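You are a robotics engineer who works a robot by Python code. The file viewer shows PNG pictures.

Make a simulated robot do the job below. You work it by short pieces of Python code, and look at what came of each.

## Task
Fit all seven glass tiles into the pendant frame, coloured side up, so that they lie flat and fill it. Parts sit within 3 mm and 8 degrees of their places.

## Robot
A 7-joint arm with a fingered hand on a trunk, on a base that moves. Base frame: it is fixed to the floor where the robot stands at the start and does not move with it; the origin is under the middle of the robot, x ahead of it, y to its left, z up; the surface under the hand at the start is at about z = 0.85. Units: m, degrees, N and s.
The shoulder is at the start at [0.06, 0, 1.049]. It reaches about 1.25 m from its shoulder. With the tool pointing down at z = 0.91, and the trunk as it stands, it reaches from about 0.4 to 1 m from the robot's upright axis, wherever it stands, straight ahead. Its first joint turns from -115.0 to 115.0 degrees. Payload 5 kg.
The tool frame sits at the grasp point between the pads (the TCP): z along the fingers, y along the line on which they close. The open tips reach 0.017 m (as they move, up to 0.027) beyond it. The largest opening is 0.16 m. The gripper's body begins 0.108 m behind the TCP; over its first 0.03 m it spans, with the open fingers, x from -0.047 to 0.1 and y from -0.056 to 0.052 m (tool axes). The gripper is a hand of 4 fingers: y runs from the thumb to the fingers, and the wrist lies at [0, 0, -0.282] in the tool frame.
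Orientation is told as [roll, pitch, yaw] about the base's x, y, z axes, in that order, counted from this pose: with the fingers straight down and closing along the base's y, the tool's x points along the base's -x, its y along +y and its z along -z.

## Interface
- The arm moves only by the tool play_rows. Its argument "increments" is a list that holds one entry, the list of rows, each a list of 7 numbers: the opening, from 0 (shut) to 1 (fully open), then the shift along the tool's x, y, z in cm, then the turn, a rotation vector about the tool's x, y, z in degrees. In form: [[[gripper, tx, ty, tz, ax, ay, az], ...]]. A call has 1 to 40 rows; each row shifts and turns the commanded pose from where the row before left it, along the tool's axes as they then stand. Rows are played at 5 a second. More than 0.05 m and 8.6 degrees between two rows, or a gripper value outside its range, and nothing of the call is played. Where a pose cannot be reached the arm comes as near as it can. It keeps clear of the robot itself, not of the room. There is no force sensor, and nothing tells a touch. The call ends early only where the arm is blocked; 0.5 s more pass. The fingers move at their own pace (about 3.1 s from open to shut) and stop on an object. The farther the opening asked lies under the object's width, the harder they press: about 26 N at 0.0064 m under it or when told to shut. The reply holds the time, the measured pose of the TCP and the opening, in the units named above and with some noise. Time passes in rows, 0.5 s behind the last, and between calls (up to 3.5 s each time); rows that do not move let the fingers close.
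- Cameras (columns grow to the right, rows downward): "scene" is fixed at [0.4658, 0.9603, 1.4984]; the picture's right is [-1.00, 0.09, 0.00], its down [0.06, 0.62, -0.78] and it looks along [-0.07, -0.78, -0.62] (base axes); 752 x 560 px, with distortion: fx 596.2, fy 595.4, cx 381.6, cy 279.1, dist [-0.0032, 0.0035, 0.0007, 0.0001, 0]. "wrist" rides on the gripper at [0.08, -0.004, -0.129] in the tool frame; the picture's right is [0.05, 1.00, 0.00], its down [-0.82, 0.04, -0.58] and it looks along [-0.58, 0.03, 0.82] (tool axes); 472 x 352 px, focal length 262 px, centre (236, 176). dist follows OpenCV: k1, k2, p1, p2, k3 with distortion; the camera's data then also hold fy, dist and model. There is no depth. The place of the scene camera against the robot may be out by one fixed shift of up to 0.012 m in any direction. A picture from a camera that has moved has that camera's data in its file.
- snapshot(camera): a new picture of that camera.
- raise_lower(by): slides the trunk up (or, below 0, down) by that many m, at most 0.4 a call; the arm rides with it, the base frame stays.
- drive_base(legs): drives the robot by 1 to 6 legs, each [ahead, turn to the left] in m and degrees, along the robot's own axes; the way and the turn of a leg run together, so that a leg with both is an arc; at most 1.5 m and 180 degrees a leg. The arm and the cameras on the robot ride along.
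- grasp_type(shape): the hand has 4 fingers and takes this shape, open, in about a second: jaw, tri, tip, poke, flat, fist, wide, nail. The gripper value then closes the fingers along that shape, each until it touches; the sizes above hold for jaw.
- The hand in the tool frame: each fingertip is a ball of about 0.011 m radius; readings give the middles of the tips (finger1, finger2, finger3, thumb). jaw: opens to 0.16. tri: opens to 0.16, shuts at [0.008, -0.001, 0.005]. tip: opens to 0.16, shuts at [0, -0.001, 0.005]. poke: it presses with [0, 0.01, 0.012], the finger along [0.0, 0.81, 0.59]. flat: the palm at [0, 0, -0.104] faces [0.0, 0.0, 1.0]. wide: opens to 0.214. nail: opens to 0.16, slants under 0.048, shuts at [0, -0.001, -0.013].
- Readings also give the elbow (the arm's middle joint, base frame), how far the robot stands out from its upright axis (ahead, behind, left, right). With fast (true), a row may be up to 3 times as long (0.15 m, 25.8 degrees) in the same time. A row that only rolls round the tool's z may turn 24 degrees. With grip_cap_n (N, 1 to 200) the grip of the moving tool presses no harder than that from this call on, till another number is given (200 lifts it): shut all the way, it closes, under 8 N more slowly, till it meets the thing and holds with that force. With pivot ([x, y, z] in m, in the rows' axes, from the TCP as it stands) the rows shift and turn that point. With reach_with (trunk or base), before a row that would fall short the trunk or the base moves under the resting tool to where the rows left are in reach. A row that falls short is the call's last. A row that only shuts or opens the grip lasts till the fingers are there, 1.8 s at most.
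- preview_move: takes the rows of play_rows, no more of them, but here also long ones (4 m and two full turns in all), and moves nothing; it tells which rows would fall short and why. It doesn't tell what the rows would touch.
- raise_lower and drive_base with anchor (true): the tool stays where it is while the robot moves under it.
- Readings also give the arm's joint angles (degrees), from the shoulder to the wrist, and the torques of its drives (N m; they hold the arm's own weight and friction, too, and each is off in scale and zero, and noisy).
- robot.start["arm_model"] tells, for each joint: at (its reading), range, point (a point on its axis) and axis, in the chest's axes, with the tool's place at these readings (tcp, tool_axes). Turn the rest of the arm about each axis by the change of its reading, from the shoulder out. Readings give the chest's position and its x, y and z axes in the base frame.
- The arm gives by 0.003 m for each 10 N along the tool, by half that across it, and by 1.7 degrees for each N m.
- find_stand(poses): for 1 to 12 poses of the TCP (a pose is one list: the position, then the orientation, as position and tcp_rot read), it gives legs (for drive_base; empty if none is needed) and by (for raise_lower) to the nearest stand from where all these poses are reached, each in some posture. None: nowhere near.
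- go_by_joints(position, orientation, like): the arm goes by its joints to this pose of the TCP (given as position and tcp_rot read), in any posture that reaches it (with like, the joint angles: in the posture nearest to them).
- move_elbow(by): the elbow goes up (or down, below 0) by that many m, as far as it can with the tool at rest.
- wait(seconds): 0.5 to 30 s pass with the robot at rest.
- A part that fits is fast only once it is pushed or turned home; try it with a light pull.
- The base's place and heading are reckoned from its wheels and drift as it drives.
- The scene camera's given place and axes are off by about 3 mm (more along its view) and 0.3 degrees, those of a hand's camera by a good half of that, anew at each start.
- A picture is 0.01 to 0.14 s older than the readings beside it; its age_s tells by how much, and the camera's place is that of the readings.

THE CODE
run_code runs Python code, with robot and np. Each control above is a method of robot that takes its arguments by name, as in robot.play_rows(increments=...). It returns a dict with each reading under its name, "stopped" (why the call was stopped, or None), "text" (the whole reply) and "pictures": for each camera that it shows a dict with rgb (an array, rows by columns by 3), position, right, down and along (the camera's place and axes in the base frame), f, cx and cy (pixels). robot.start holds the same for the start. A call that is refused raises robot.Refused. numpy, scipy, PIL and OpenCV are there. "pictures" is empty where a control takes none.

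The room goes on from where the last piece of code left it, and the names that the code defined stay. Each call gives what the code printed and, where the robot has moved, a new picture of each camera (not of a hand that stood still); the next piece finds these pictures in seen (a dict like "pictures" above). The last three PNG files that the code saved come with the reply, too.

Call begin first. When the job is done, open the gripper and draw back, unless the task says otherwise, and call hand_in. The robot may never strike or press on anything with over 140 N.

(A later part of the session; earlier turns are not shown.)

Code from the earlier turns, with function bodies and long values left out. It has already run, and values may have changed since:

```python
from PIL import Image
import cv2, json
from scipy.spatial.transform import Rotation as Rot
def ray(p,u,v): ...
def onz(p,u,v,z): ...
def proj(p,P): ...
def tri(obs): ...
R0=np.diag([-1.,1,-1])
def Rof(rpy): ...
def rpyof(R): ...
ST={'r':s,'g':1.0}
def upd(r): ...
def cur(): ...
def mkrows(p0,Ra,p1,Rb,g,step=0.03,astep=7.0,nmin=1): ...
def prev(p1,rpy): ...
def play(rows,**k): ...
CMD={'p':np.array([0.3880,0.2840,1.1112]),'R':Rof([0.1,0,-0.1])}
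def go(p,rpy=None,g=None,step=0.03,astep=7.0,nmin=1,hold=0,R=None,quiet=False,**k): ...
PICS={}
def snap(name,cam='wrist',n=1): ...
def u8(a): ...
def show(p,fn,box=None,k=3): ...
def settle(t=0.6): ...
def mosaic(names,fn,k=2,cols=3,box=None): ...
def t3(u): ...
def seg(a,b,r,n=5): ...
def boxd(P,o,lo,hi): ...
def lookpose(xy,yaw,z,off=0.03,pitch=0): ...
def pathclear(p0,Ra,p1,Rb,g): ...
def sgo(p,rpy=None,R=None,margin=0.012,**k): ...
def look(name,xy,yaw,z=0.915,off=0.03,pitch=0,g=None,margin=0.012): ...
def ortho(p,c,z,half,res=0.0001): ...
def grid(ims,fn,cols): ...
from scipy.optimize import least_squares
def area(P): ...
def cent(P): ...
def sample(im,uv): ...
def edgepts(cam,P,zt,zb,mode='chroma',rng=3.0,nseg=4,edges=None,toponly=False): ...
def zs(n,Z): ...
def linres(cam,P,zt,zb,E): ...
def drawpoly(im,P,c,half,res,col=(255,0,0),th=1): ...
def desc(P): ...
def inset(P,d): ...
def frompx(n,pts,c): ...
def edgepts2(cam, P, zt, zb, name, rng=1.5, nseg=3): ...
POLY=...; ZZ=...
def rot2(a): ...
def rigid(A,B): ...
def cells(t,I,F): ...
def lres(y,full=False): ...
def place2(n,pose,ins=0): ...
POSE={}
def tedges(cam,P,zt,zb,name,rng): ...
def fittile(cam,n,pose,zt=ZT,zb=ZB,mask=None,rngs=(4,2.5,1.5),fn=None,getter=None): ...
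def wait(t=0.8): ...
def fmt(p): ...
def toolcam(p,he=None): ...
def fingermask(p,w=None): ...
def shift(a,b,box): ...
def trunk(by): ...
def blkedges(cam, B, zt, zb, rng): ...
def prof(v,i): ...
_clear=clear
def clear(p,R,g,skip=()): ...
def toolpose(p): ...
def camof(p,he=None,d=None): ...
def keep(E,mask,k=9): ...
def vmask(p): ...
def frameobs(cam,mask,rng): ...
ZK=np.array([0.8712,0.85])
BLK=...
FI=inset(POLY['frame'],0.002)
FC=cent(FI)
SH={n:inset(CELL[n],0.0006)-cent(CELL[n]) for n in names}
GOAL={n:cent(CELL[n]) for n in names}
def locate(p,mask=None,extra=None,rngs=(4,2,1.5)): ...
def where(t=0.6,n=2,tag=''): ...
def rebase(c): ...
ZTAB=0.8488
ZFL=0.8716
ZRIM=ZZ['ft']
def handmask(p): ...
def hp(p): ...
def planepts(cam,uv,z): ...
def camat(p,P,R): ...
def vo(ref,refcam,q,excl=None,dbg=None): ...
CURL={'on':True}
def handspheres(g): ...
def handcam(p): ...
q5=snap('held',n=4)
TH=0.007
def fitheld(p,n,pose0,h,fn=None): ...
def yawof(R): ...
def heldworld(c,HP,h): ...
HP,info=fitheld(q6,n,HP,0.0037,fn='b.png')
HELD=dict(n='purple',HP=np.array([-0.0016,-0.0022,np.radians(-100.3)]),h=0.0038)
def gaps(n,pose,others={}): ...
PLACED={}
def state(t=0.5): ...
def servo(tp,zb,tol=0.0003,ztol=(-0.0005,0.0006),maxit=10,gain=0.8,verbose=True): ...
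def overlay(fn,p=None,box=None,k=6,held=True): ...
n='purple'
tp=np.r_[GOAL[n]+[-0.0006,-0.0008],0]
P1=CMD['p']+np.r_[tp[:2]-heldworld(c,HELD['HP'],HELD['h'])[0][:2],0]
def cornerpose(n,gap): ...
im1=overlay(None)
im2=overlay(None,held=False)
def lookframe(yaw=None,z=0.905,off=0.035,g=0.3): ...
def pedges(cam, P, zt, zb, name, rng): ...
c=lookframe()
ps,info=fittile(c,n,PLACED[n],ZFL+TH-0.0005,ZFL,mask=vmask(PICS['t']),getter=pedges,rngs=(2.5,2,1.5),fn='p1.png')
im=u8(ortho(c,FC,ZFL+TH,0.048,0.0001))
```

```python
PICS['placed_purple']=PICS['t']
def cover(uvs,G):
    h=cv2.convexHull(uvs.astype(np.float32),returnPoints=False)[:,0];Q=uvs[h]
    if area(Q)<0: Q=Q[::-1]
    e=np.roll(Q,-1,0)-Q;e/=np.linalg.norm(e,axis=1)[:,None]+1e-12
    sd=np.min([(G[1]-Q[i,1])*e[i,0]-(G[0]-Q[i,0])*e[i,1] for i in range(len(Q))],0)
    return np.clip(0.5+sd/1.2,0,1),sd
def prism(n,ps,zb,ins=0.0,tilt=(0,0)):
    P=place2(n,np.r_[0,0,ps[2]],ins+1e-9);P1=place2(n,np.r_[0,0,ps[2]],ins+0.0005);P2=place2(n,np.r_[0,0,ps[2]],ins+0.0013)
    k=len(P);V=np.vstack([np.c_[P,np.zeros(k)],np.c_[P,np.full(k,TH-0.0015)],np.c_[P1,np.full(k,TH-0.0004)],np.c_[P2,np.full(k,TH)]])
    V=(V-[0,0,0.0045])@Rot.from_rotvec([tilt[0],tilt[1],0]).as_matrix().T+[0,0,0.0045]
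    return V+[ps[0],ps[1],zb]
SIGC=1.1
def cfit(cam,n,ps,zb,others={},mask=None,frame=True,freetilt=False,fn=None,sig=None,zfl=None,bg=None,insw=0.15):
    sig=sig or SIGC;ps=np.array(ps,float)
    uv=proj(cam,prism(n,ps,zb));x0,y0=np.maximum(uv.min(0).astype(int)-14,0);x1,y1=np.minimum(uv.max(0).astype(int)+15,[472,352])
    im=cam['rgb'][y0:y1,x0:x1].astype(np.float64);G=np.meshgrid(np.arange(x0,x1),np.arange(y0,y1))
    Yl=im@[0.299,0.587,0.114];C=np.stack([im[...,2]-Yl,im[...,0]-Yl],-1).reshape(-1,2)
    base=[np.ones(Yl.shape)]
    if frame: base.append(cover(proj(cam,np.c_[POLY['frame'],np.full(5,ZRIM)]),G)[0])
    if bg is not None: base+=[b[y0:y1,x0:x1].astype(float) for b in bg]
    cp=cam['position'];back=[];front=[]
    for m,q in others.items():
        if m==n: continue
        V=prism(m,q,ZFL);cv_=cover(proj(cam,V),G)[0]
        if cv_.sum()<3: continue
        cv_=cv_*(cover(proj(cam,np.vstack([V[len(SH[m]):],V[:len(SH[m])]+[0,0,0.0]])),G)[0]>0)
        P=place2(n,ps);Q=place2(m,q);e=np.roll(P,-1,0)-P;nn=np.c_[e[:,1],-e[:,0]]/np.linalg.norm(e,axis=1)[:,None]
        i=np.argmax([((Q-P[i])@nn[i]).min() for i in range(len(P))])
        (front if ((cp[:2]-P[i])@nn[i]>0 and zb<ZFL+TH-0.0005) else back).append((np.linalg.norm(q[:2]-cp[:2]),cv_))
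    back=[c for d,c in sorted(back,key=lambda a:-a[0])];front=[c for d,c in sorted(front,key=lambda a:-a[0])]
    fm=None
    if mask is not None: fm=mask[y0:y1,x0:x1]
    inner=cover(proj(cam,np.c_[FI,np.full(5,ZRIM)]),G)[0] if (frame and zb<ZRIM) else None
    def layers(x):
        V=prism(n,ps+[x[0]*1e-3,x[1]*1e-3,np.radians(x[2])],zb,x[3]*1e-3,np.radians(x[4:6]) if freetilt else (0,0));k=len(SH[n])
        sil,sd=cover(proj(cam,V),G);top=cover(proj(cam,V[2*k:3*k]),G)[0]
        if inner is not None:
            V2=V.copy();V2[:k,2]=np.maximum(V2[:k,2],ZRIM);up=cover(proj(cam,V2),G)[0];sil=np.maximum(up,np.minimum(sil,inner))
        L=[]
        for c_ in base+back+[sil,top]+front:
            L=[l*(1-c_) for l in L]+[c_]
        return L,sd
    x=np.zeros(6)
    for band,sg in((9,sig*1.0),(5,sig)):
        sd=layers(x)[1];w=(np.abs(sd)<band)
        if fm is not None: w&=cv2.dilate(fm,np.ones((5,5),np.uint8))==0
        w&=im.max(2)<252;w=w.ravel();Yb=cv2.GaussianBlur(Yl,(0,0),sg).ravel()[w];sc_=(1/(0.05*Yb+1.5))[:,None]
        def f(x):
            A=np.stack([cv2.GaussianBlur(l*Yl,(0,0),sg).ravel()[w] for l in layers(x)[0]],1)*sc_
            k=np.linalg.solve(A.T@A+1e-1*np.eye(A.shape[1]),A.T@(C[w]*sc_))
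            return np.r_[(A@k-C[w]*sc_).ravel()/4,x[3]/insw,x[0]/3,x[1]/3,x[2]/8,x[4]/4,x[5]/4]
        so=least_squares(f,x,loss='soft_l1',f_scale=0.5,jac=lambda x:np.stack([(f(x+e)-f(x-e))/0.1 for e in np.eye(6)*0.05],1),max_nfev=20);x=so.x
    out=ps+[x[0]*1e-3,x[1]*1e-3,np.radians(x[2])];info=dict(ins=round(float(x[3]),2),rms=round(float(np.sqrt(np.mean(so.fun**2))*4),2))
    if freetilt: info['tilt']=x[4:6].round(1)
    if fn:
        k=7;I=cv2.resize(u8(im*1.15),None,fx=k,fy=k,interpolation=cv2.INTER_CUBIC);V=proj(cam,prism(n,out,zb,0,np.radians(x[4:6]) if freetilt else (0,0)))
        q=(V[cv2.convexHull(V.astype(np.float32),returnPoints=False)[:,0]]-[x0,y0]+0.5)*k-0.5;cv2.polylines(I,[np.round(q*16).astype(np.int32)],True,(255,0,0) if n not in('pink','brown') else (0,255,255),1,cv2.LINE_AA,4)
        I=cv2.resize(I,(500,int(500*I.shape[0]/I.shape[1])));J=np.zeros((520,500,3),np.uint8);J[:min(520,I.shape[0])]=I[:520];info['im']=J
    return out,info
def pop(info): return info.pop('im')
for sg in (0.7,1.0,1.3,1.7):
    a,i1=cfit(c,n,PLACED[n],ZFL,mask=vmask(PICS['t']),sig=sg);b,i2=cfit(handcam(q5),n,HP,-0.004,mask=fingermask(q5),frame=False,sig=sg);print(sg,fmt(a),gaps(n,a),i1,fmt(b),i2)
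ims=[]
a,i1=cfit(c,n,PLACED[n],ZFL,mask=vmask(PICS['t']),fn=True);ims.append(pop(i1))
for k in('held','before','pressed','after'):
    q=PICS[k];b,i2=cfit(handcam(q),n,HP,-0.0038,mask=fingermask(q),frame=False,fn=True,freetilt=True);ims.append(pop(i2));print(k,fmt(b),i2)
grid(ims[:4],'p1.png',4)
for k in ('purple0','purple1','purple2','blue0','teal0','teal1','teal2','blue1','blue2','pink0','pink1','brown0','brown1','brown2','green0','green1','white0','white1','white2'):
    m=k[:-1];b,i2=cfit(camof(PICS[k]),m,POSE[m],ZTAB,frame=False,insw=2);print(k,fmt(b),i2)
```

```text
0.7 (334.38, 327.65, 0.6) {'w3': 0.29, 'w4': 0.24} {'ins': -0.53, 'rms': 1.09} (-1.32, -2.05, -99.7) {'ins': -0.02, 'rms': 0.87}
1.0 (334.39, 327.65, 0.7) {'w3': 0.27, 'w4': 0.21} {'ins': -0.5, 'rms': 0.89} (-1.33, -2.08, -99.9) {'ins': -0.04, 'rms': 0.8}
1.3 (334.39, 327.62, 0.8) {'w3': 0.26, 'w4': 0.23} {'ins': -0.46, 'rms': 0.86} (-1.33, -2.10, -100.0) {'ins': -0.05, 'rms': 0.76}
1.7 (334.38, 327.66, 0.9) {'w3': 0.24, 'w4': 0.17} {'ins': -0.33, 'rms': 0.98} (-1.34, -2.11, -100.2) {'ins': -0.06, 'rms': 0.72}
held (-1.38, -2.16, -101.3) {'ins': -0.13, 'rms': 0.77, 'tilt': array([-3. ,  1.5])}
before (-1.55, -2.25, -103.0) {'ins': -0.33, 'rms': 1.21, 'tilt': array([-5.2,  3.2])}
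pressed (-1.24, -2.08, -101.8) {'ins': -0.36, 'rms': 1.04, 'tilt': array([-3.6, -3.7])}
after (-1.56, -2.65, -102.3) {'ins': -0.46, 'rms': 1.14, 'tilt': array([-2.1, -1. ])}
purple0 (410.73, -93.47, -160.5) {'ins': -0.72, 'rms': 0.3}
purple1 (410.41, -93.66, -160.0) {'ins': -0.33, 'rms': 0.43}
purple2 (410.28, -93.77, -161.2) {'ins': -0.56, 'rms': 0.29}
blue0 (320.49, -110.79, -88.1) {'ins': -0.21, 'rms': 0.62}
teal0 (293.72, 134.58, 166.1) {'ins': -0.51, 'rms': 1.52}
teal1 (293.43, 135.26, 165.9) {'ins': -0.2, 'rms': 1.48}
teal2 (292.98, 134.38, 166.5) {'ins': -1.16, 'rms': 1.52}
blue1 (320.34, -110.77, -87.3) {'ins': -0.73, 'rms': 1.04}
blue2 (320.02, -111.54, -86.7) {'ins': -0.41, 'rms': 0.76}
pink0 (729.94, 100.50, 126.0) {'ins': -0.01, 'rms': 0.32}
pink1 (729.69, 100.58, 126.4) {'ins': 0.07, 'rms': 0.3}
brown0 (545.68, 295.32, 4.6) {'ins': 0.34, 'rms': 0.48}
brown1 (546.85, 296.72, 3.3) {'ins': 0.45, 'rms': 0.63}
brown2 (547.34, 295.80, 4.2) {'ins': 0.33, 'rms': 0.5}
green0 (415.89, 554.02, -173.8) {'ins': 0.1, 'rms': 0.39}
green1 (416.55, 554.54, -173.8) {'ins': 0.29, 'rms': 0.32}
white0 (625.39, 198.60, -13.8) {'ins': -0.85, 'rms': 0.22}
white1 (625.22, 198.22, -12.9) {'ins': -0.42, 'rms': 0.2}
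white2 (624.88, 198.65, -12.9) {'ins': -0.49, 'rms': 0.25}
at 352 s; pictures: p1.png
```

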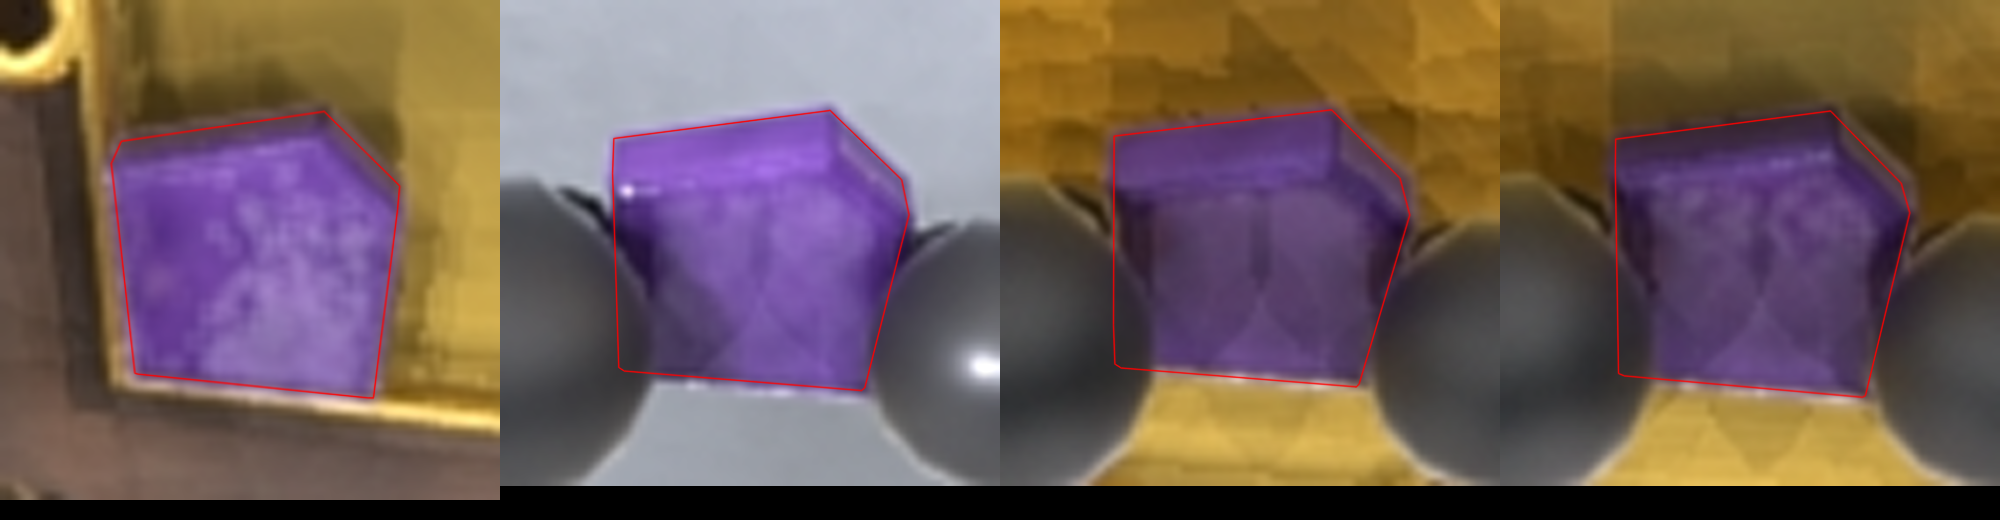

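```python
SIGC=1.2
PLACED['purple']=a
def graspgeom(n,phi,xoff):
    P=SH[n]@rot2(-np.radians(phi)).T;D=np.vstack([P[i]+(P[(i+1)%len(P)]-P[i])*np.linspace(0,1,200)[:,None] for i in range(len(P))])
    S=D[np.abs(D[:,0]-xoff)<0.004];return np.array([xoff,(S[:,1].max()+S[:,1].min())/2]),S[:,1].max()-S[:,1].min(),P
def wrap(a): return (a+180)%360-180
PK={}
def approach(n,phi,xoff,yaw,extra=0.014,margin=0.006,hmin=0.0035,hmax=0.0043,touch=True,bg=None):
    gc,w,P=graspgeom(n,phi,xoff);g=(w+extra-0.007)/0.16
    def tgt(ps): return ps[:2]+rot2(ps[2]+np.radians(phi))@gc
    sgo([*tgt(POSE[n]),ZTAB+0.016],[0,0,yaw],g=g,step=0.008,hold=2,margin=margin,quiet=True);wait()
    p=snap('t',n=3);cam=camof(p);ps,info=cfit(cam,n,POSE[n],ZTAB,mask=fingermask(p),frame=False);print('tile',fmt(ps),info,'was',fmt(POSE[n]))
    POSE[n]=ps;off=cam['P']-CMD['p'];yaw=yaw+wrap(np.degrees(ps[2])+phi-yaw)
    T_=tgt(ps)-off[:2]
    sgo([*T_,ZTAB+0.003-off[2]],[0,0,yaw],step=0.004,margin=min(margin,0.003),quiet=True);wait(0.5);q=snap('t',n=2);off[2]=(off[2]+(camof(q)['P']-CMD['p'])[2])/2
    go([*T_,ZTAB-0.0017-off[2]],step=0.002,quiet=True);wait();ref=snap('ref',n=3);rc=camof(ref);print('touch reading',round(rc['P'][2],4),'cmd',round(CMD['p'][2]+off[2],4))
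    rc=camat(ref,np.r_[rc['P'][:2],ZTAB-0.0002],rc['R'])
    go([*T_,ZTAB+(hmin+hmax)/2-off[2]],step=0.003,quiet=True)
    for it in range(8):
        wait(0.5);q=snap('pre',n=3);c=vo(ref,rc,q);h=c['P'][2]-ZTAB
        ps2,info=cfit(c,n,POSE[n],ZTAB,mask=fingermask(q),frame=False);e=tgt(ps2)-c['P'][:2];et=rot2(-np.radians(yaw))@e
        print(it,'h',round(h*1e3,2),'read',round((camof(q)['P'][2]-ZTAB)*1e3,2),'err(hand)',(et*1e3).round(2),fmt(ps2))
        if hmin<=h<=hmax and np.abs(et).max()<0.0009: break
        go(CMD['p']+np.r_[e*0.8,((hmin+hmax)/2-h)*0.7],quiet=True)
    HP=np.r_[rot2(-yawof(c['R']))@(ps2[:2]-c['P'][:2]),ps2[2]-yawof(c['R'])]
    PK.update(n=n,ref=ref,rc=rc,w=w,h=h,HP=HP,ps=ps2,phi=phi);print('width',round(w*1e3,1),'HP',fmt(HP))
def pinch(under=0.0025,cap=5):
    g=(PK['w']-0.0065-under)/0.16
    r=go(CMD['p'],g=g,hold=6,grip_cap_n=cap,quiet=True);wait();q=snap('closed',n=3);c=vo(PK['ref'],PK['rc'],q,excl=PK['ps'][:2])
    print('asked',round(g*160,1),'width',ST['r']['width'],ST['r']['fingertips'],'h',round((c['P'][2]-ZTAB)*1e3,2));CURL['on']=False
def heldfit(name,frame=False,tilt=False):
    q=PICS[name];return cfit(handcam(q),PK['n'],PK['HP'],-PK['h'],mask=fingermask(q),frame=False,fn=True,freetilt=tilt)
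n='blue';print(graspgeom(n,6.2,0)[2]*1e3)
sgo(np.r_[CMD['p'][:2],0.95],margin=0.005,quiet=True);sgo([0.35,0.2,0.96],[0,0,20],g=0.2,quiet=True);sgo([0.33,-0.05,0.95],[0,0,-60],quiet=True);sgo([*POSE[n][:2],0.92],[0,0,-82],quiet=True)
approach(n,6.2,-0.002,-82)
```

```text
[[-16.37955633  -2.03533715]
 [ -3.42019508 -13.16098827]
 [ 12.58203401  -7.10124833]
 [ 13.13058892  10.47516741]
 [ -7.93777417  10.48226085]]
tile (321.13, -112.21, -86.2) {'ins': -0.11, 'rms': 0.89} was (320.21, -110.80, -88.1)
touch reading 0.8485 cmd 0.8471
0 h 4.11 read 4.18 err(hand) [-0.37  0.71] (320.33, -112.47, -86.9)
width 23.6 HP (1.63, 2.03, -6.5)
at 367 s; pictures: scene, wrist
```

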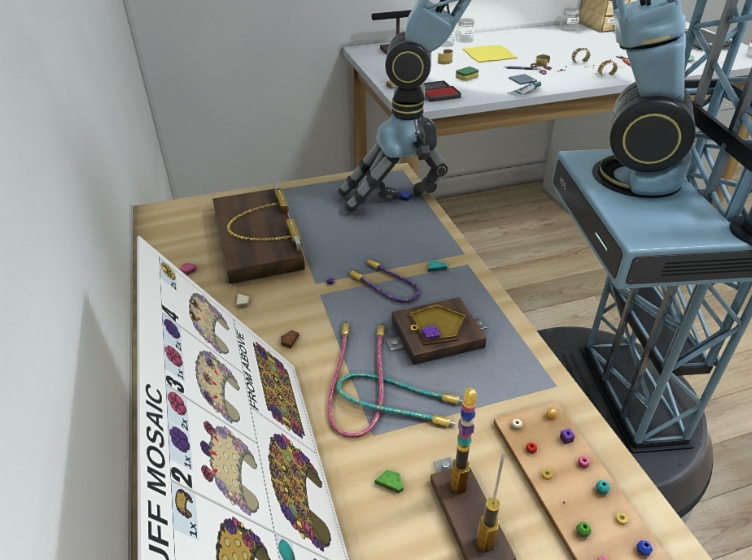

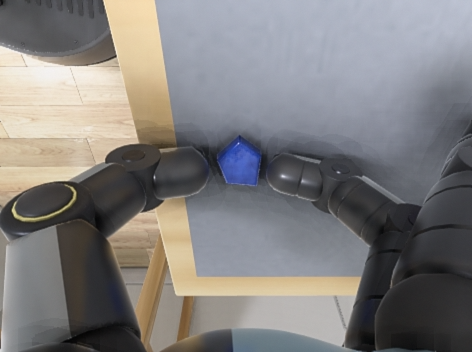

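```python
pinch()
go(CMD['p']+[0,0,0.01],step=0.003,quiet=True);wait();snap('lifted',n=3);print(ST['r']['width'],ST['r']['fingertips'])
ims=[]
for k in('pre','closed','lifted'):
    b,i2=heldfit(k);ims.append(pop(i2));print(k,fmt(b),i2)
grid(ims,'p1.png',3)
```

```text
asked 14.6 width 0.0155 [[0.0299, 0.1075, -0.0025], [-0.0001, 0.0173, -0.0109], [-0.0303, 0.1098, -0.0037], [-0.0001, -0.0232, -0.014]] h 5.5
0.0148 [[0.0302, 0.1195, -0.0095], [-0.0001, 0.0173, -0.0109], [-0.0301, 0.1148, -0.0065], [0.0001, -0.0231, -0.014]]
pre (1.63, 2.03, -6.5) {'ins': -0.25, 'rms': 0.95}
closed (0.50, -0.42, -5.7) {'ins': 0.28, 'rms': 1.69}
lifted (-0.08, -0.56, -6.0) {'ins': 0.3, 'rms': 1.55}
at 372 s; pictures: scene, wrist, p1.png
```

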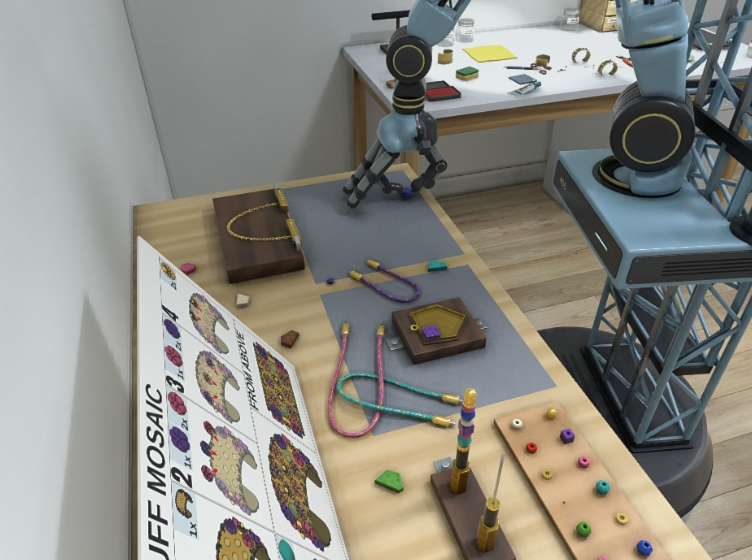

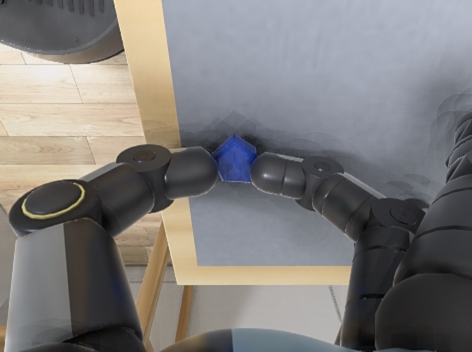

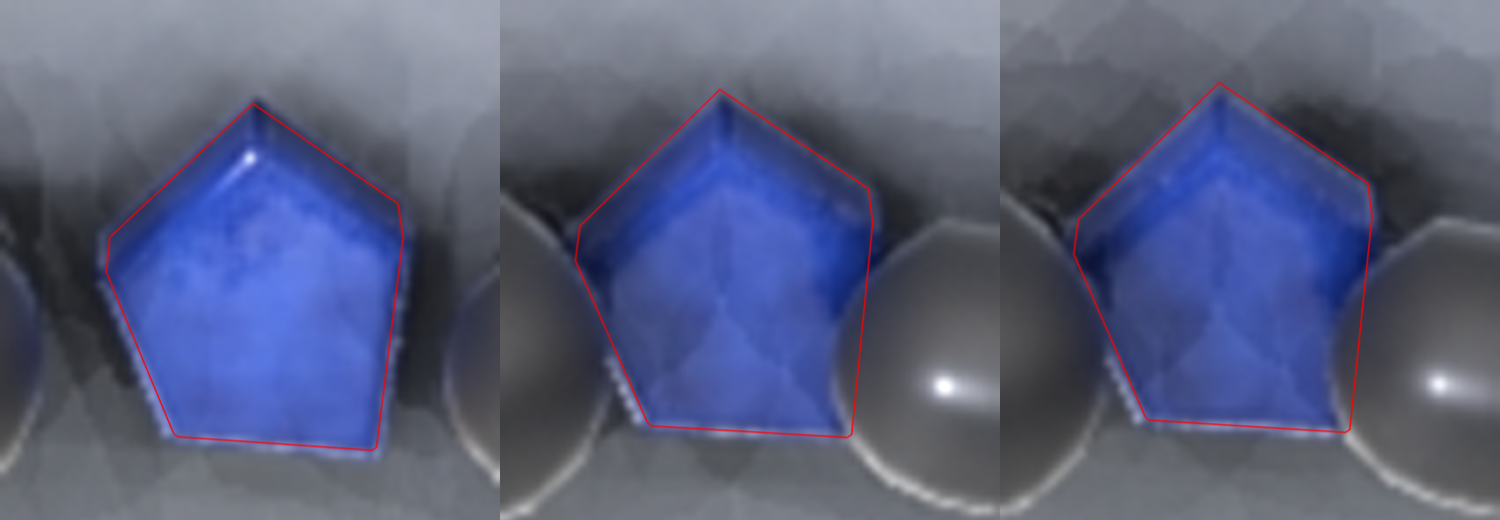

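```python
r=go(CMD['p'],g=0.06,hold=5,grip_cap_n=3,quiet=True);print(r['width'],r['fingertips'])
ims=[]
for i in range(3):
    if i==1: go(CMD['p']+[0,0,0.008],step=0.003,quiet=True)
    r=wait(1.5);snap('held',n=3);b,i2=heldfit('held',tilt=True);ims.append(pop(i2));print(r['width'],r['fingertips'][0],fmt(b),i2)
grid(ims,'p1.png',3)
p=snap('s','scene',n=4);show(p,'p2.png',box=(370,160,440,210),k=12)
```

```text
0.014 [[0.03, 0.1102, -0.0044], [-0.0001, 0.0173, -0.0109], [-0.0305, 0.1111, -0.0034], [-0.0005, -0.0219, -0.0133]]
0.014 [0.03, 0.1102, -0.0044] (0.35, -0.47, -6.3) {'ins': -0.14, 'rms': 1.24, 'tilt': array([0.1, 7.5])}
0.014 [0.03, 0.1102, -0.0044] (0.34, -0.47, -6.6) {'ins': -0.1, 'rms': 1.21, 'tilt': array([-0.5,  7.1])}
0.014 [0.03, 0.1102, -0.0044] (0.33, -0.46, -6.6) {'ins': -0.11, 'rms': 1.22, 'tilt': array([-0.4,  7.2])}
at 380 s; pictures: scene, wrist, p1.png, p2.png
```

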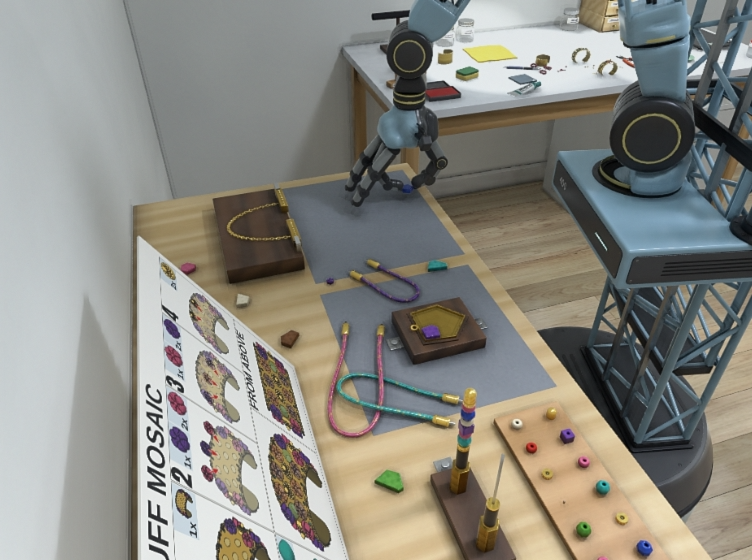

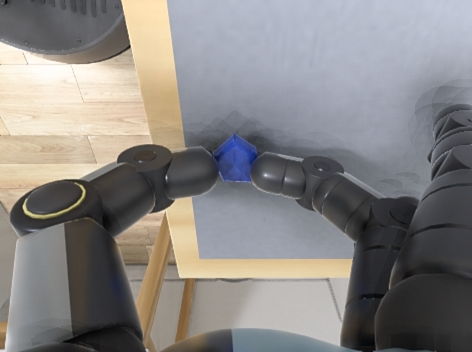

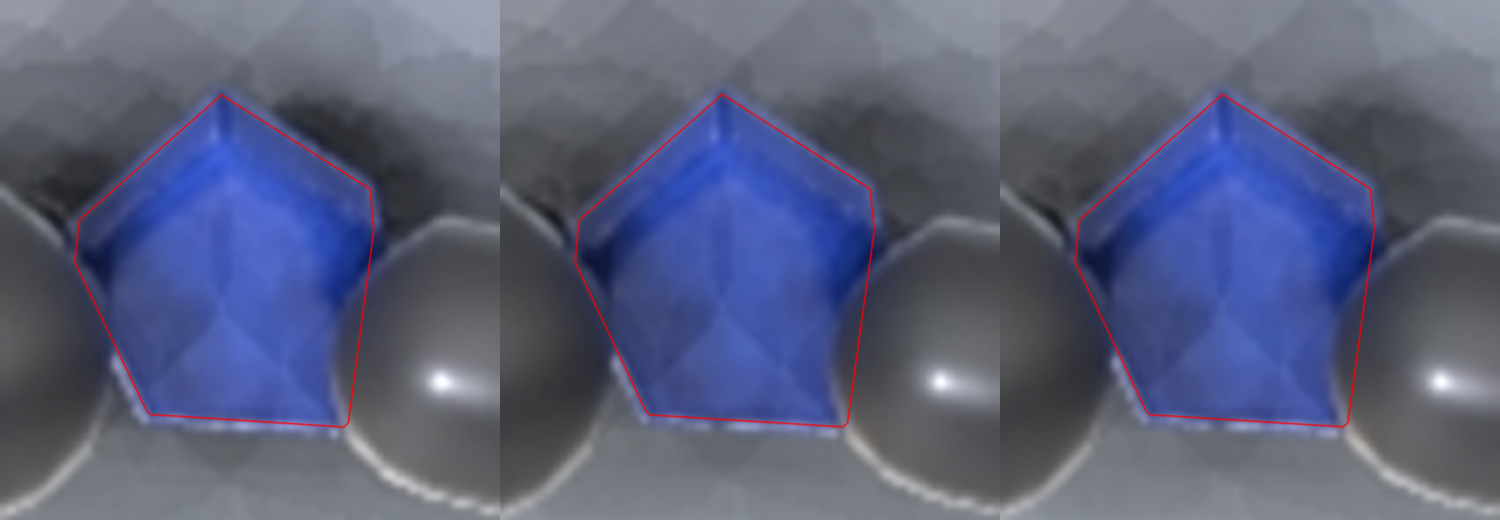

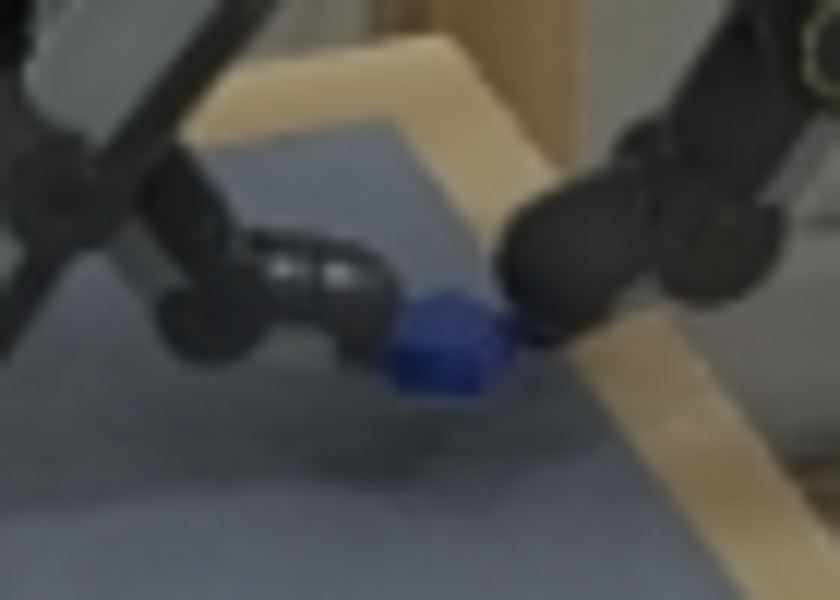

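```python
CURL['on']=True
HELD.update(n='blue',HP=b,h=0.0042)
def fitheld2(p=None,tilt=False,h=None):
    p=p or PICS['t'];c=p['cam'];h=h or HELD['h'];ps,zb=heldworld(c,HELD['HP'],h)
    ps2,info=cfit(c,HELD['n'],ps,zb,others=PLACED,mask=fingermask(p),fn=True,freetilt=tilt)
    Rw=c['R']@R0;X=Rw.T@(np.r_[ps2[:2],zb]-c['P'])
    if tilt: info['tilt']=(rot2(-yawof(c['R']))@info['tilt']).round(1)
    return np.r_[X[:2],ps2[2]-yawof(c['R'])],info
def seat(zs,hmin=0.0033):
    c=where();off=c['P']-CMD['p'];xy=CMD['p'][:2].copy()
    for hh in (0.0075,0.006,0.005,0.004,0.003,0.002):
        go(np.r_[xy,zs+hh-off[2]],quiet=True,step=0.003);wait(0.5);p=snap('t',n=2);c=locate(p);h=c['P'][2]-zs
        b,i=fitheld2(tilt=True,h=min(h,HELD['h']));pop(i);print('cmd h',hh*1e3,'h',round(h*1e3,2),fmt(b),i,ST['r']['width'])
        if h<hmin or h-hh>0.0012: break
    HELD['h']=min(h+0.0001,0.0045);PICS['pressed']=p;HELD['HP'],i=fitheld2(h=h);ims=[pop(i)];print('pressed',fmt(HELD['HP']),i)
    go(np.r_[xy,zs+0.014-off[2]],quiet=True,step=0.003);c=where(n=3)
    b,i=fitheld2(tilt=True);pop(i);print('lifted',fmt(b),i)
    HELD['HP'],i=fitheld2();ims.append(pop(i));print('lifted',fmt(HELD['HP']),i,'h',HELD['h']);grid(ims,'p1.png',2)
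yp=-np.degrees(HELD['HP'][2])
sgo(np.r_[CMD['p'][:2],0.92],step=0.008,quiet=True)
sgo([0.33,0.1,0.93],[0,0,-30],step=0.015,astep=5,quiet=True)
sgo([0.312,0.297,0.92],[0,0,yp],step=0.015,astep=5,quiet=True)
sgo([0.312,0.297,0.886],step=0.006,margin=0.003,quiet=True)
seat(ZFL)
```

```text
true-cmd [-2.59  0.03  2.36] [ 0.16 -0.05 -0.14] true [-10.69  -6.    12.56] 0.14
cmd h 7.5 h 6.65 (-0.03, 0.20, -6.9) {'ins': 0.14, 'rms': 0.95, 'tilt': array([-5.2, -5.9])} 0.0139
cmd h 6.0 h 5.92 (-0.03, 0.15, -6.7) {'ins': 0.06, 'rms': 0.98, 'tilt': array([-2.6, -8.3])} 0.014
cmd h 5.0 h 4.59 (0.30, 0.28, -7.0) {'ins': 0.05, 'rms': 0.83, 'tilt': array([ -0.5, -10.8])} 0.0141
cmd h 4.0 h 3.3 (0.41, 0.07, -7.2) {'ins': 0.06, 'rms': 0.85, 'tilt': array([  0.3, -10.3])} 0.0144
pressed (1.22, 0.05, -7.6) {'ins': -0.11, 'rms': 1.08}
 true-cmd [-0.99  0.14  0.62] [ 0.15 -0.04 -0.1 ] true [-9.08 -5.89  8.06] 0.16
lifted (0.46, 0.02, -7.5) {'ins': 0.04, 'rms': 0.93, 'tilt': array([-0.2, -9.8])}
lifted (1.14, -0.05, -7.8) {'ins': -0.26, 'rms': 1.09} h 0.003396326911354619
at 397 s; pictures: scene, wrist, p1.png
```

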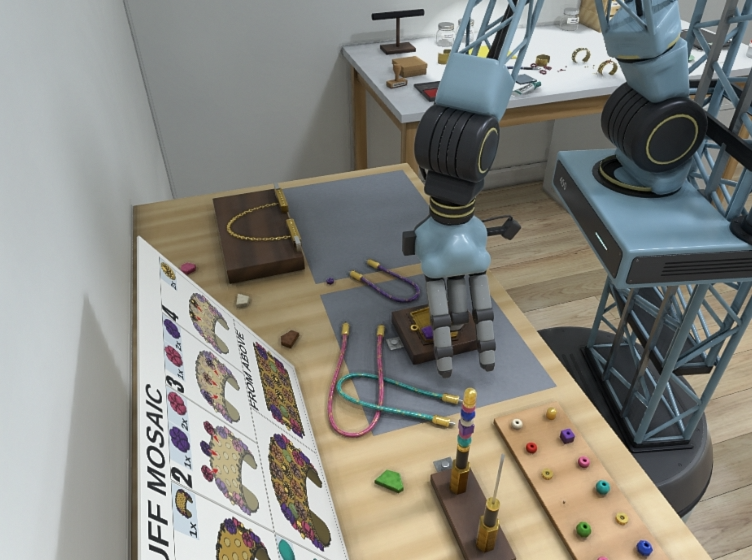

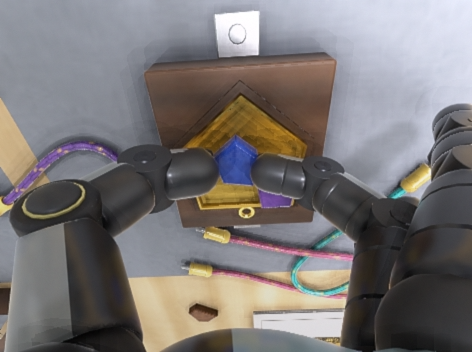

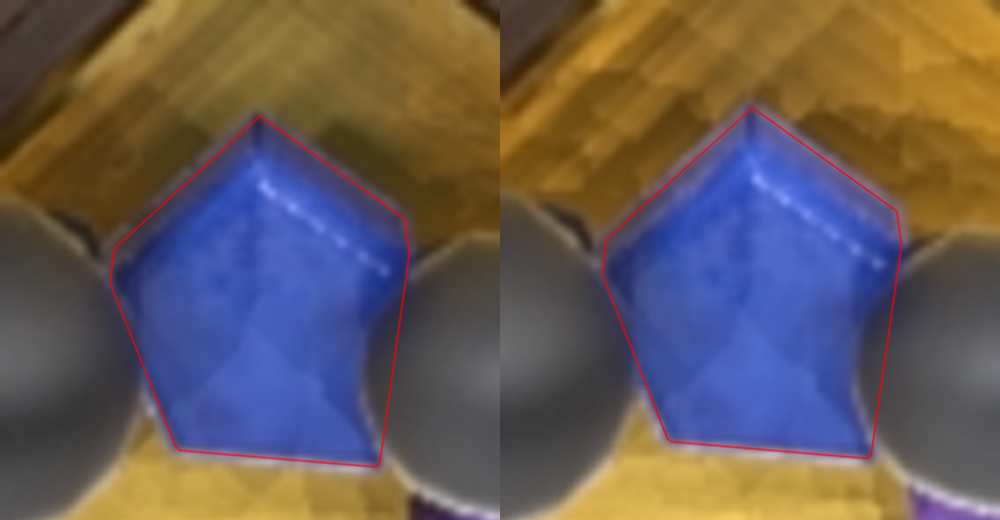

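```python
from scipy.optimize import minimize
def rawgaps(n,pose,others):
    P=place2(n,pose);e=np.roll(FI,-1,0)-FI;nr=np.c_[e[:,1],-e[:,0]]/np.linalg.norm(e,axis=1)[:,None]
    out=[((FI[i]-P)@nr[i]).min() for i in range(5)]
    for m,ps in others.items():
        if m==n: continue
        Q=place2(m,ps);best=-1
        for A,B in((P,Q),(Q,P)):
            e=np.roll(A,-1,0)-A;nn=np.c_[e[:,1],-e[:,0]]/np.linalg.norm(e,axis=1)[:,None]
            best=max(best,max(((B-A[i])@nn[i]).min() for i in range(len(A))))
        out.append(best)
    return np.array(out)*1e3
def entry(n,pen=0.08):
    g0=np.r_[GOAL[n],0]
    f=lambda x: np.log(np.exp(-rawgaps(n,g0+[x[0]*1e-3,x[1]*1e-3,np.radians(x[2])],PLACED).clip(-5,20)*8).sum())/8+pen*(x[0]**2+x[1]**2)+0.02*x[2]**2
    x=minimize(f,np.zeros(3),method='Nelder-Mead',options=dict(initial_simplex=np.vstack([np.zeros(3),np.eye(3)*0.5]))).x
    ps=g0+[x[0]*1e-3,x[1]*1e-3,np.radians(x[2])];print('entry',x.round(2),gaps(n,ps,PLACED));return ps
def hover(tp,zb,tol=0.0004):
    c,ps,z=state();go(CMD['p']+[0,0,max(0,ZFL+TH+0.004-z)],quiet=True,step=0.004)
    go(CMD['p']+np.r_[tp[:2]-ps[:2],0],R=Rot.from_euler('z',tp[2]-ps[2]).as_matrix()@CMD['R'],step=0.006,quiet=True)
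    return servo(tp,zb,tol=tol,ztol=(-0.0006,0.0008))
n='blue';tp=entry(n)
hover(tp,ZFL+TH+0.0013)
b,i=fitheld2();pop(i);print(fmt(b),fmt(HELD['HP']),i)
overlay('p2.png',k=5)
```

```text
entry [ 0.07 -1.83  0.74] {'w0': 1.46, 'w4': 2.26, 'purple': 1.48}
0 err [-0.01  0.81] -0.05 above floor 11.81 {'w0': 1.08, 'w4': 1.46, 'purple': 1.4} 0.13
1 err [-0.19  0.21] 0.03 above floor 7.76 {'w0': 1.19, 'w4': 2.02, 'purple': 1.65} 0.15
(0.88, 0.03, -7.2) (1.14, -0.05, -7.8) {'ins': -0.03, 'rms': 1.26}
at 401 s; pictures: scene, wrist, p2.png
```

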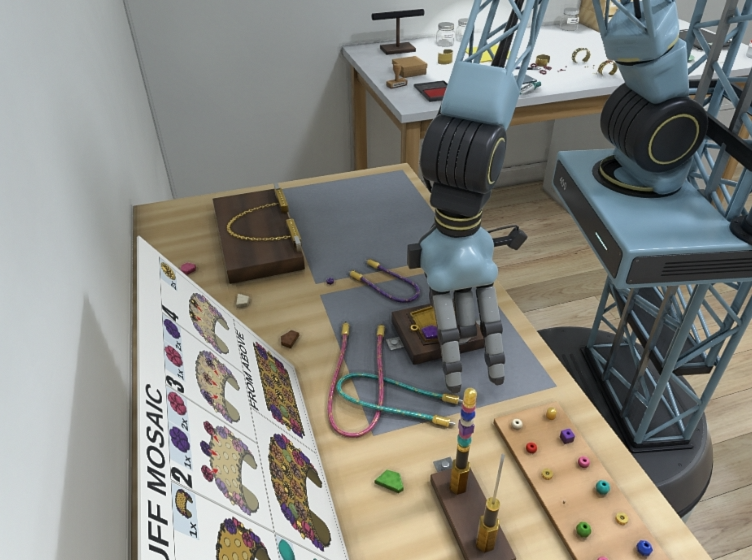

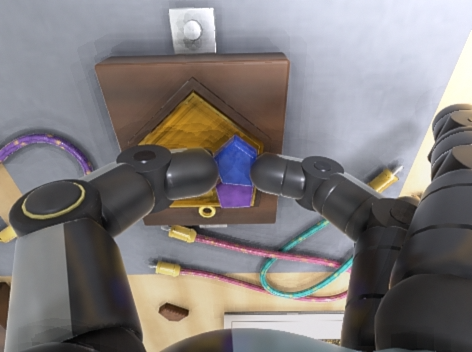

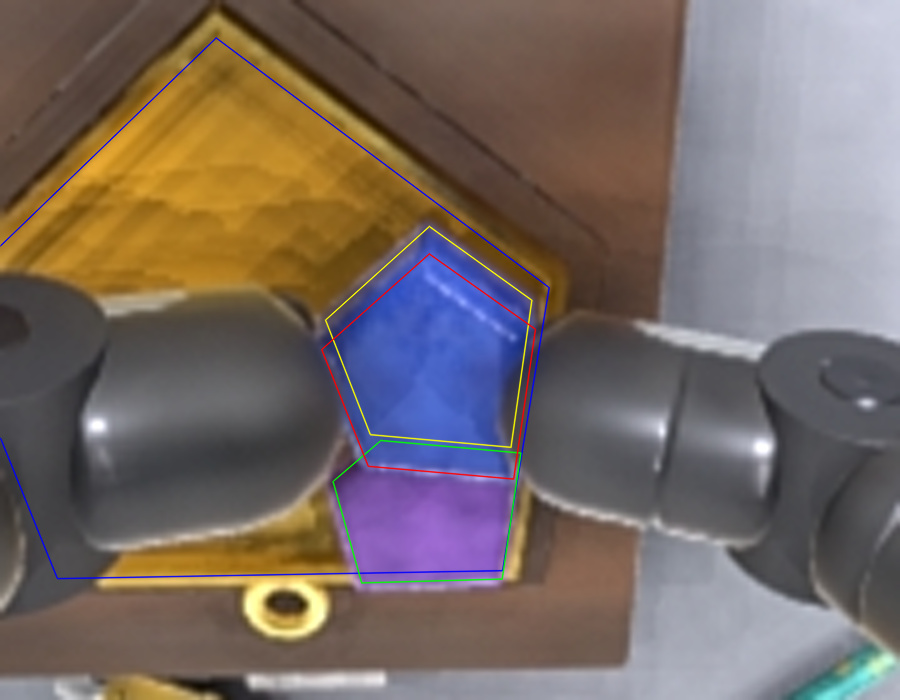

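```python
HELD['HP']=(HELD['HP']+b)/2
def release(extra=0.009):
    c,ps,z=state();n=HELD['n'];print('release at',fmt(ps),round((z-ZFL)*1e3,2),gaps(n,ps,PLACED),'w',ST['r']['width'])
    g=(ST['r']['width']+extra)/0.16
    go(CMD['p'],g=g,hold=4,quiet=True);CURL['on']=False;wait(0.5);snap('released',n=2);PLACED[n]=ps
    go(CMD['p']+[0,0,0.012],step=0.003,quiet=True)
def inspect(yaw=None,fn='p2.png',off=0.045,update=True):
    c=lookframe(yaw,z=0.91,off=off);p=PICS['t'];new={}
    for m in PLACED:
        ps,info=cfit(c,m,PLACED[m],ZFL,others=PLACED,mask=vmask(p));new[m]=ps
    for m in new: print(m,'off goal',((new[m][:2]-GOAL[m])*1e3).round(2),round(np.degrees(new[m][2]),1),'moved',((new[m]-PLACED[m])[:2]*1e3).round(2),gaps(m,new[m],new))
    if update: PLACED.update(new)
    im=u8(ortho(c,FC,ZFL+TH-0.0007,0.046,0.00012)*1.1);im2=im.copy()
    for m in new: drawpoly(im2,place2(m,new[m]),FC,0.046,0.00012,(0,255,0))
    grid([im,im2],fn,2);print('locate',round(c['med'],2),c['d'].round(1));return new
servo(tp,ZFL+0.0045,tol=0.0008,ztol=(-0.0008,0.0008),maxit=2)
servo(tp,ZFL+0.0017,tol=0.0008,ztol=(-0.0006,0.0006),maxit=3)
servo(cornerpose(n,0.0001),ZFL+0.0017,tol=0.0004,ztol=(-0.0006,0.0007),maxit=4)
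release();inspect();
```

```text
0 err [-0.24  0.23] 0.3 above floor 7.77 {'w0': 1.12, 'w4': 1.94, 'purple': 1.67} 0.15
1 err [-1.22 -0.44] 0.25 above floor 4.71 {'w0': 0.57, 'w4': 2.5, 'purple': 2.72} 0.14
2 err [ 1.46 -0.16] 0.23 above floor 4.1 {'w0': 2.81, 'w4': 2.52, 'purple': 0.02} 0.13
0 err [ 1.43 -0.19] 0.24 above floor 4.17 {'w0': 2.8, 'w4': 2.54, 'purple': 0.06} 0.15
1 err [-0.51  0.13] 0.21 above floor 1.98 {'w0': 0.94, 'w4': 2.03, 'purple': 1.95} 0.21
0 err [-0.12 -2.18] 0.93 above floor 2.01 {'w0': 0.94, 'w4': 2.05, 'purple': 1.96} 0.21
1 err [ 0.42 -0.46] 0.12 above floor 0.65 {'w0': 0.67, 'w4': 0.57, 'purple': 1.17} 0.27
2 err [-0.92 -0.46] 0.09 above floor 2.7 {'w0': -0.5, 'w4': 0.44, 'purple': 2.49} 0.27
3 err [-0.37  0.59] 0.15 above floor 2.42 {'w0': -0.52, 'w4': -0.57, 'purple': 1.88} 0.34
4 err [-0.43 -0.19] 0.13 above floor 1.39 {'w0': -0.21, 'w4': 0.21, 'purple': 2.0} 0.33
release at (308.25, 325.21, 0.1) 1.42 {'w0': -0.21, 'w4': 0.22, 'purple': 2.01} w 0.0138
purple off goal [ 0.09 -0.2 ] 0.6 moved [-0.07 -0.48] {'w3': 0.47, 'w4': 0.71, 'blue': 2.0}
blue off goal [-0.68 -0.8 ] 0.7 moved [ 0.09 -1.07] {'w0': 0.32, 'w4': 1.17, 'purple': 2.0}
locate 0.27 [ 1.  -1.5  0.5 10.4  1.   2.8]
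at 418 s; pictures: scene, wrist, p2.png
```

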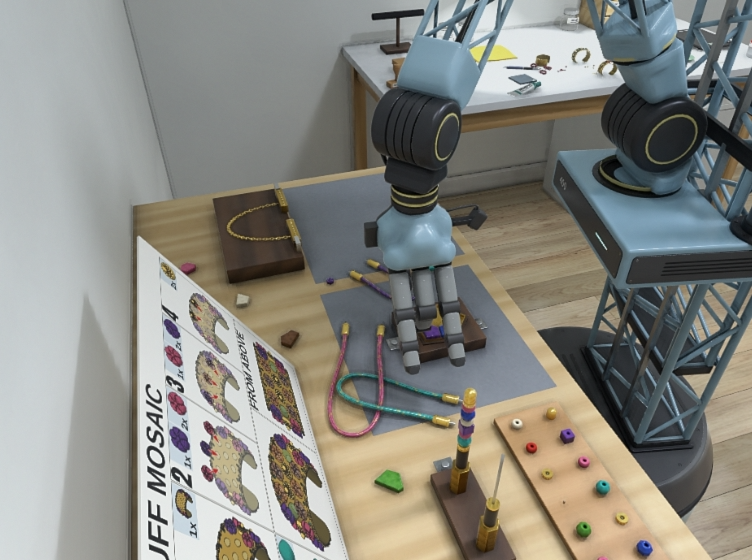

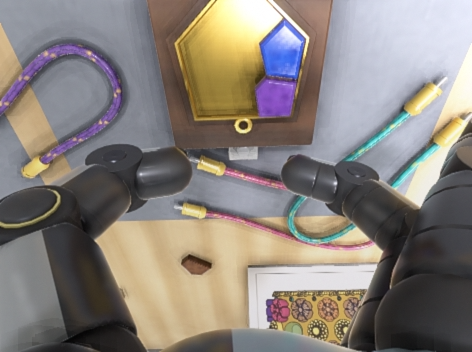

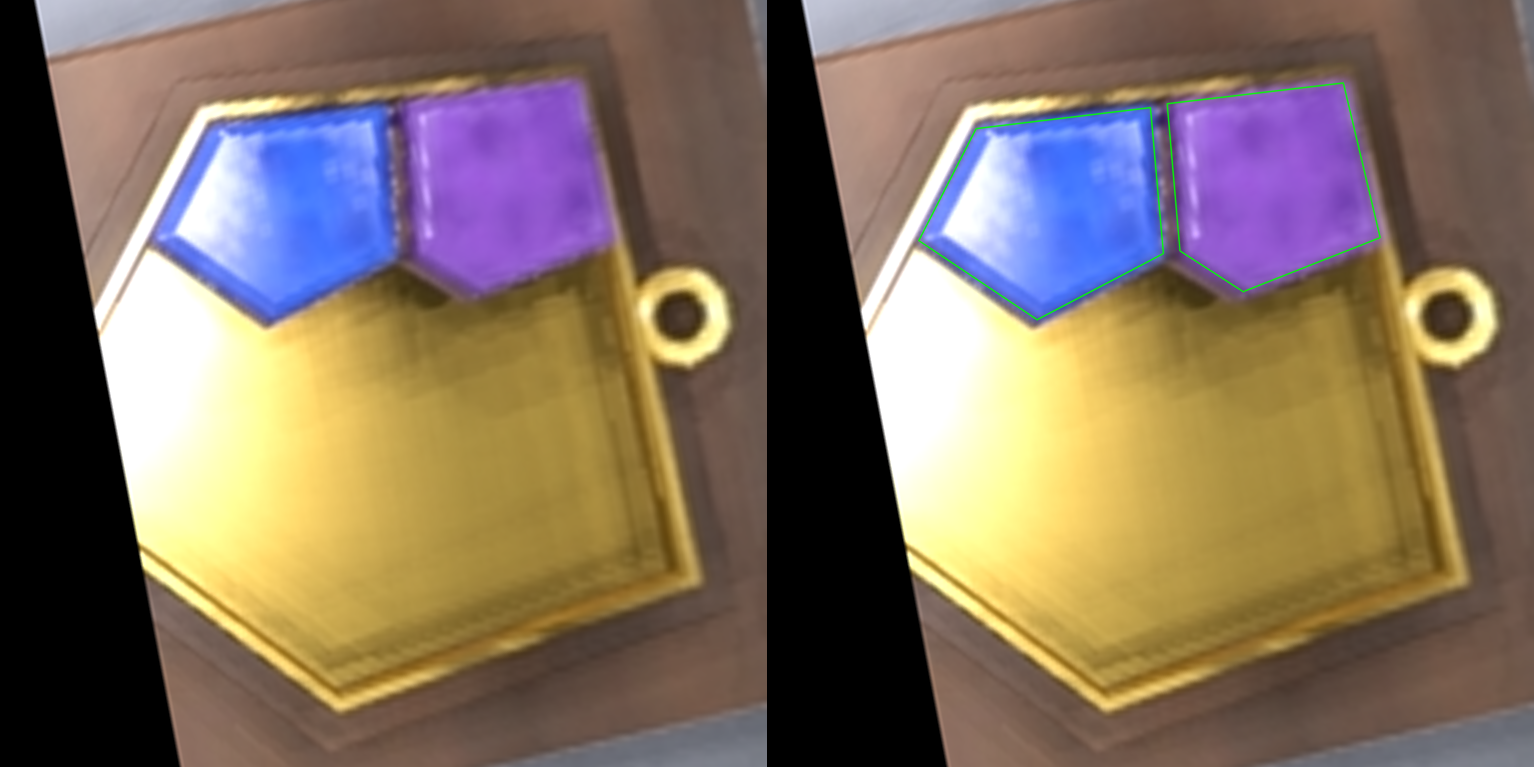

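```python
BLK0=BLK.copy();BOFF=np.zeros(3);HELD['on']=False
def blk(b): return (BLK0-FC)@rot2(np.radians(b[2])).T+FC+np.array(b[:2])*1e-3
def tilemask(cam):
    m=np.zeros((352,472),np.uint8);L=[prism(k,ps,ZFL) for k,ps in PLACED.items()]
    if HELD.get('on'): ps,zb=heldworld(cam,HELD['HP'],HELD['h']);L.append(prism(HELD['n'],ps,zb))
    for V in L:
        V=V.copy();V[:,2]=np.maximum(V[:,2],ZRIM);cv2.fillConvexPoly(m,np.round(cv2.convexHull(proj(cam,V).astype(np.float32))[:,0]*16).astype(np.int32),1,cv2.LINE_8,4)
    return m
def locate(p,mask=None,rngs=(4,2,1.5),bs=0.1):
    global BLK
    mask=vmask(p) if mask is None else mask;d=np.zeros(9)
    for rng in rngs:
        cam=camof(p,d=d[:6]*1e-3);BLK=blk(BOFF+d[6:]);E1,E2=frameobs(cam,mask,rng);tm=tilemask(cam);E1=keep(E1,tm,5);E2=keep(E2,tm,7)
        def f(x):
            cam=camof(p,d=x[:6]*1e-3)
            return np.r_[linres(cam,POLY['frame'],ZZ['ft'],ZZ['fb'],E1)/0.25 if len(E1) else [],linres(cam,blk(BOFF+x[6:]),ZK[0],0,E2)/0.25,x[:3]/0.8,x[3:6]/1.5,x[6:]/bs]
        so=least_squares(f,d,loss='soft_l1');d=so.x
    cam=camof(p,d=d[:6]*1e-3);cam['med']=np.median(np.abs(so.fun))*0.25;cam['d']=d;cam['nE']=(len(E1),len(E2));p['cam']=cam;BLK=blk(BOFF)
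    return cam
for k in ('placed_purple','released','t'):
    c=locate(PICS[k],bs=2);print(k,c['d'].round(2),round(c['med'],2),c['nE'])
def inspect(yaws=(None,),fn='p2.png',off=0.03):
    global BOFF
    res_=[];ims=[];B=[];ps_=[]
    for yaw in yaws:
        if yaw is not None and abs(wrap(yaw-np.degrees(yawof(CMD['R']))))>100:
            y0=np.degrees(yawof(CMD['R']));y0=y0-360 if y0>150 else y0
            sgo(np.r_[FC,0.92],[0,0,(y0+yaw)/2],margin=0.003,quiet=True)
        lookframe(yaw,z=0.915,off=off);p=PICS['t'];c=locate(p,bs=2);B.append(c['d'][6:]);ps_.append(p)
        print('locate',round(c['med'],2),c['d'].round(2),c['nE'])
        res_.append({m:cfit(c,m,PLACED[m],ZFL,others=PLACED,mask=vmask(p))[0] for m in PLACED})
    BOFF=BOFF+np.mean(B,0);new={m:np.mean([r[m] for r in res_],0) for m in PLACED};print('block offset',BOFF.round(2))
    for m in new: print(m,'off goal',((new[m][:2]-GOAL[m])*1e3).round(2),round(np.degrees(new[m][2]),1),'moved',((new[m]-PLACED[m])[:2]*1e3).round(2),'spread',(np.ptp([r[m][:2] for r in res_],axis=0)*1e3).round(2),gaps(m,new[m],new))
    PLACED.update(new)
    for p in ps_:
        im=u8(ortho(p['cam'],FC,ZFL+TH-0.0007,0.046,0.00014)*1.1)
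        for m in new: drawpoly(im,place2(m,new[m]),FC,0.046,0.00014,(0,255,0))
        ims.append(im)
    grid(ims,fn,len(ims));return ps_
inspect((-80,80));
```

```text
placed_purple [-0.48  0.65  0.22 -0.66  7.12 -0.03 -0.42 -0.32  0.09] 0.1 (57, 37)
released [-0.37  0.86 -0.85 -0.86 -1.5  -1.56  0.61 -0.27 -0.09] 0.13 (35, 34)
t [ 1.02 -1.27  0.6  -0.92  0.31 -0.15  0.13 -0.48 -0.04] 0.11 (47, 36)
locate 0.06 [-0.51 -0.59  0.2   1.09  0.63  1.15  0.21 -0.26  0.15] (60, 41)
locate 0.12 [ 0.39  0.38  0.29 -2.5   0.63 -0.79  0.27 -0.36 -0.08] (59, 46)
block offset [ 0.24 -0.31  0.03]
purple off goal [ 0.2  -0.22] 0.6 moved [ 0.11 -0.02] spread [0.12 0.81] {'w3': 0.35, 'w4': 0.73, 'blue': 1.79}
blue off goal [-0.53 -0.58] -0.3 moved [0.15 0.22] spread [0.13 1.11] {'w0': 0.35, 'w4': 1.08, 'purple': 1.79}
at 430 s; pictures: scene, wrist, p2.png
```

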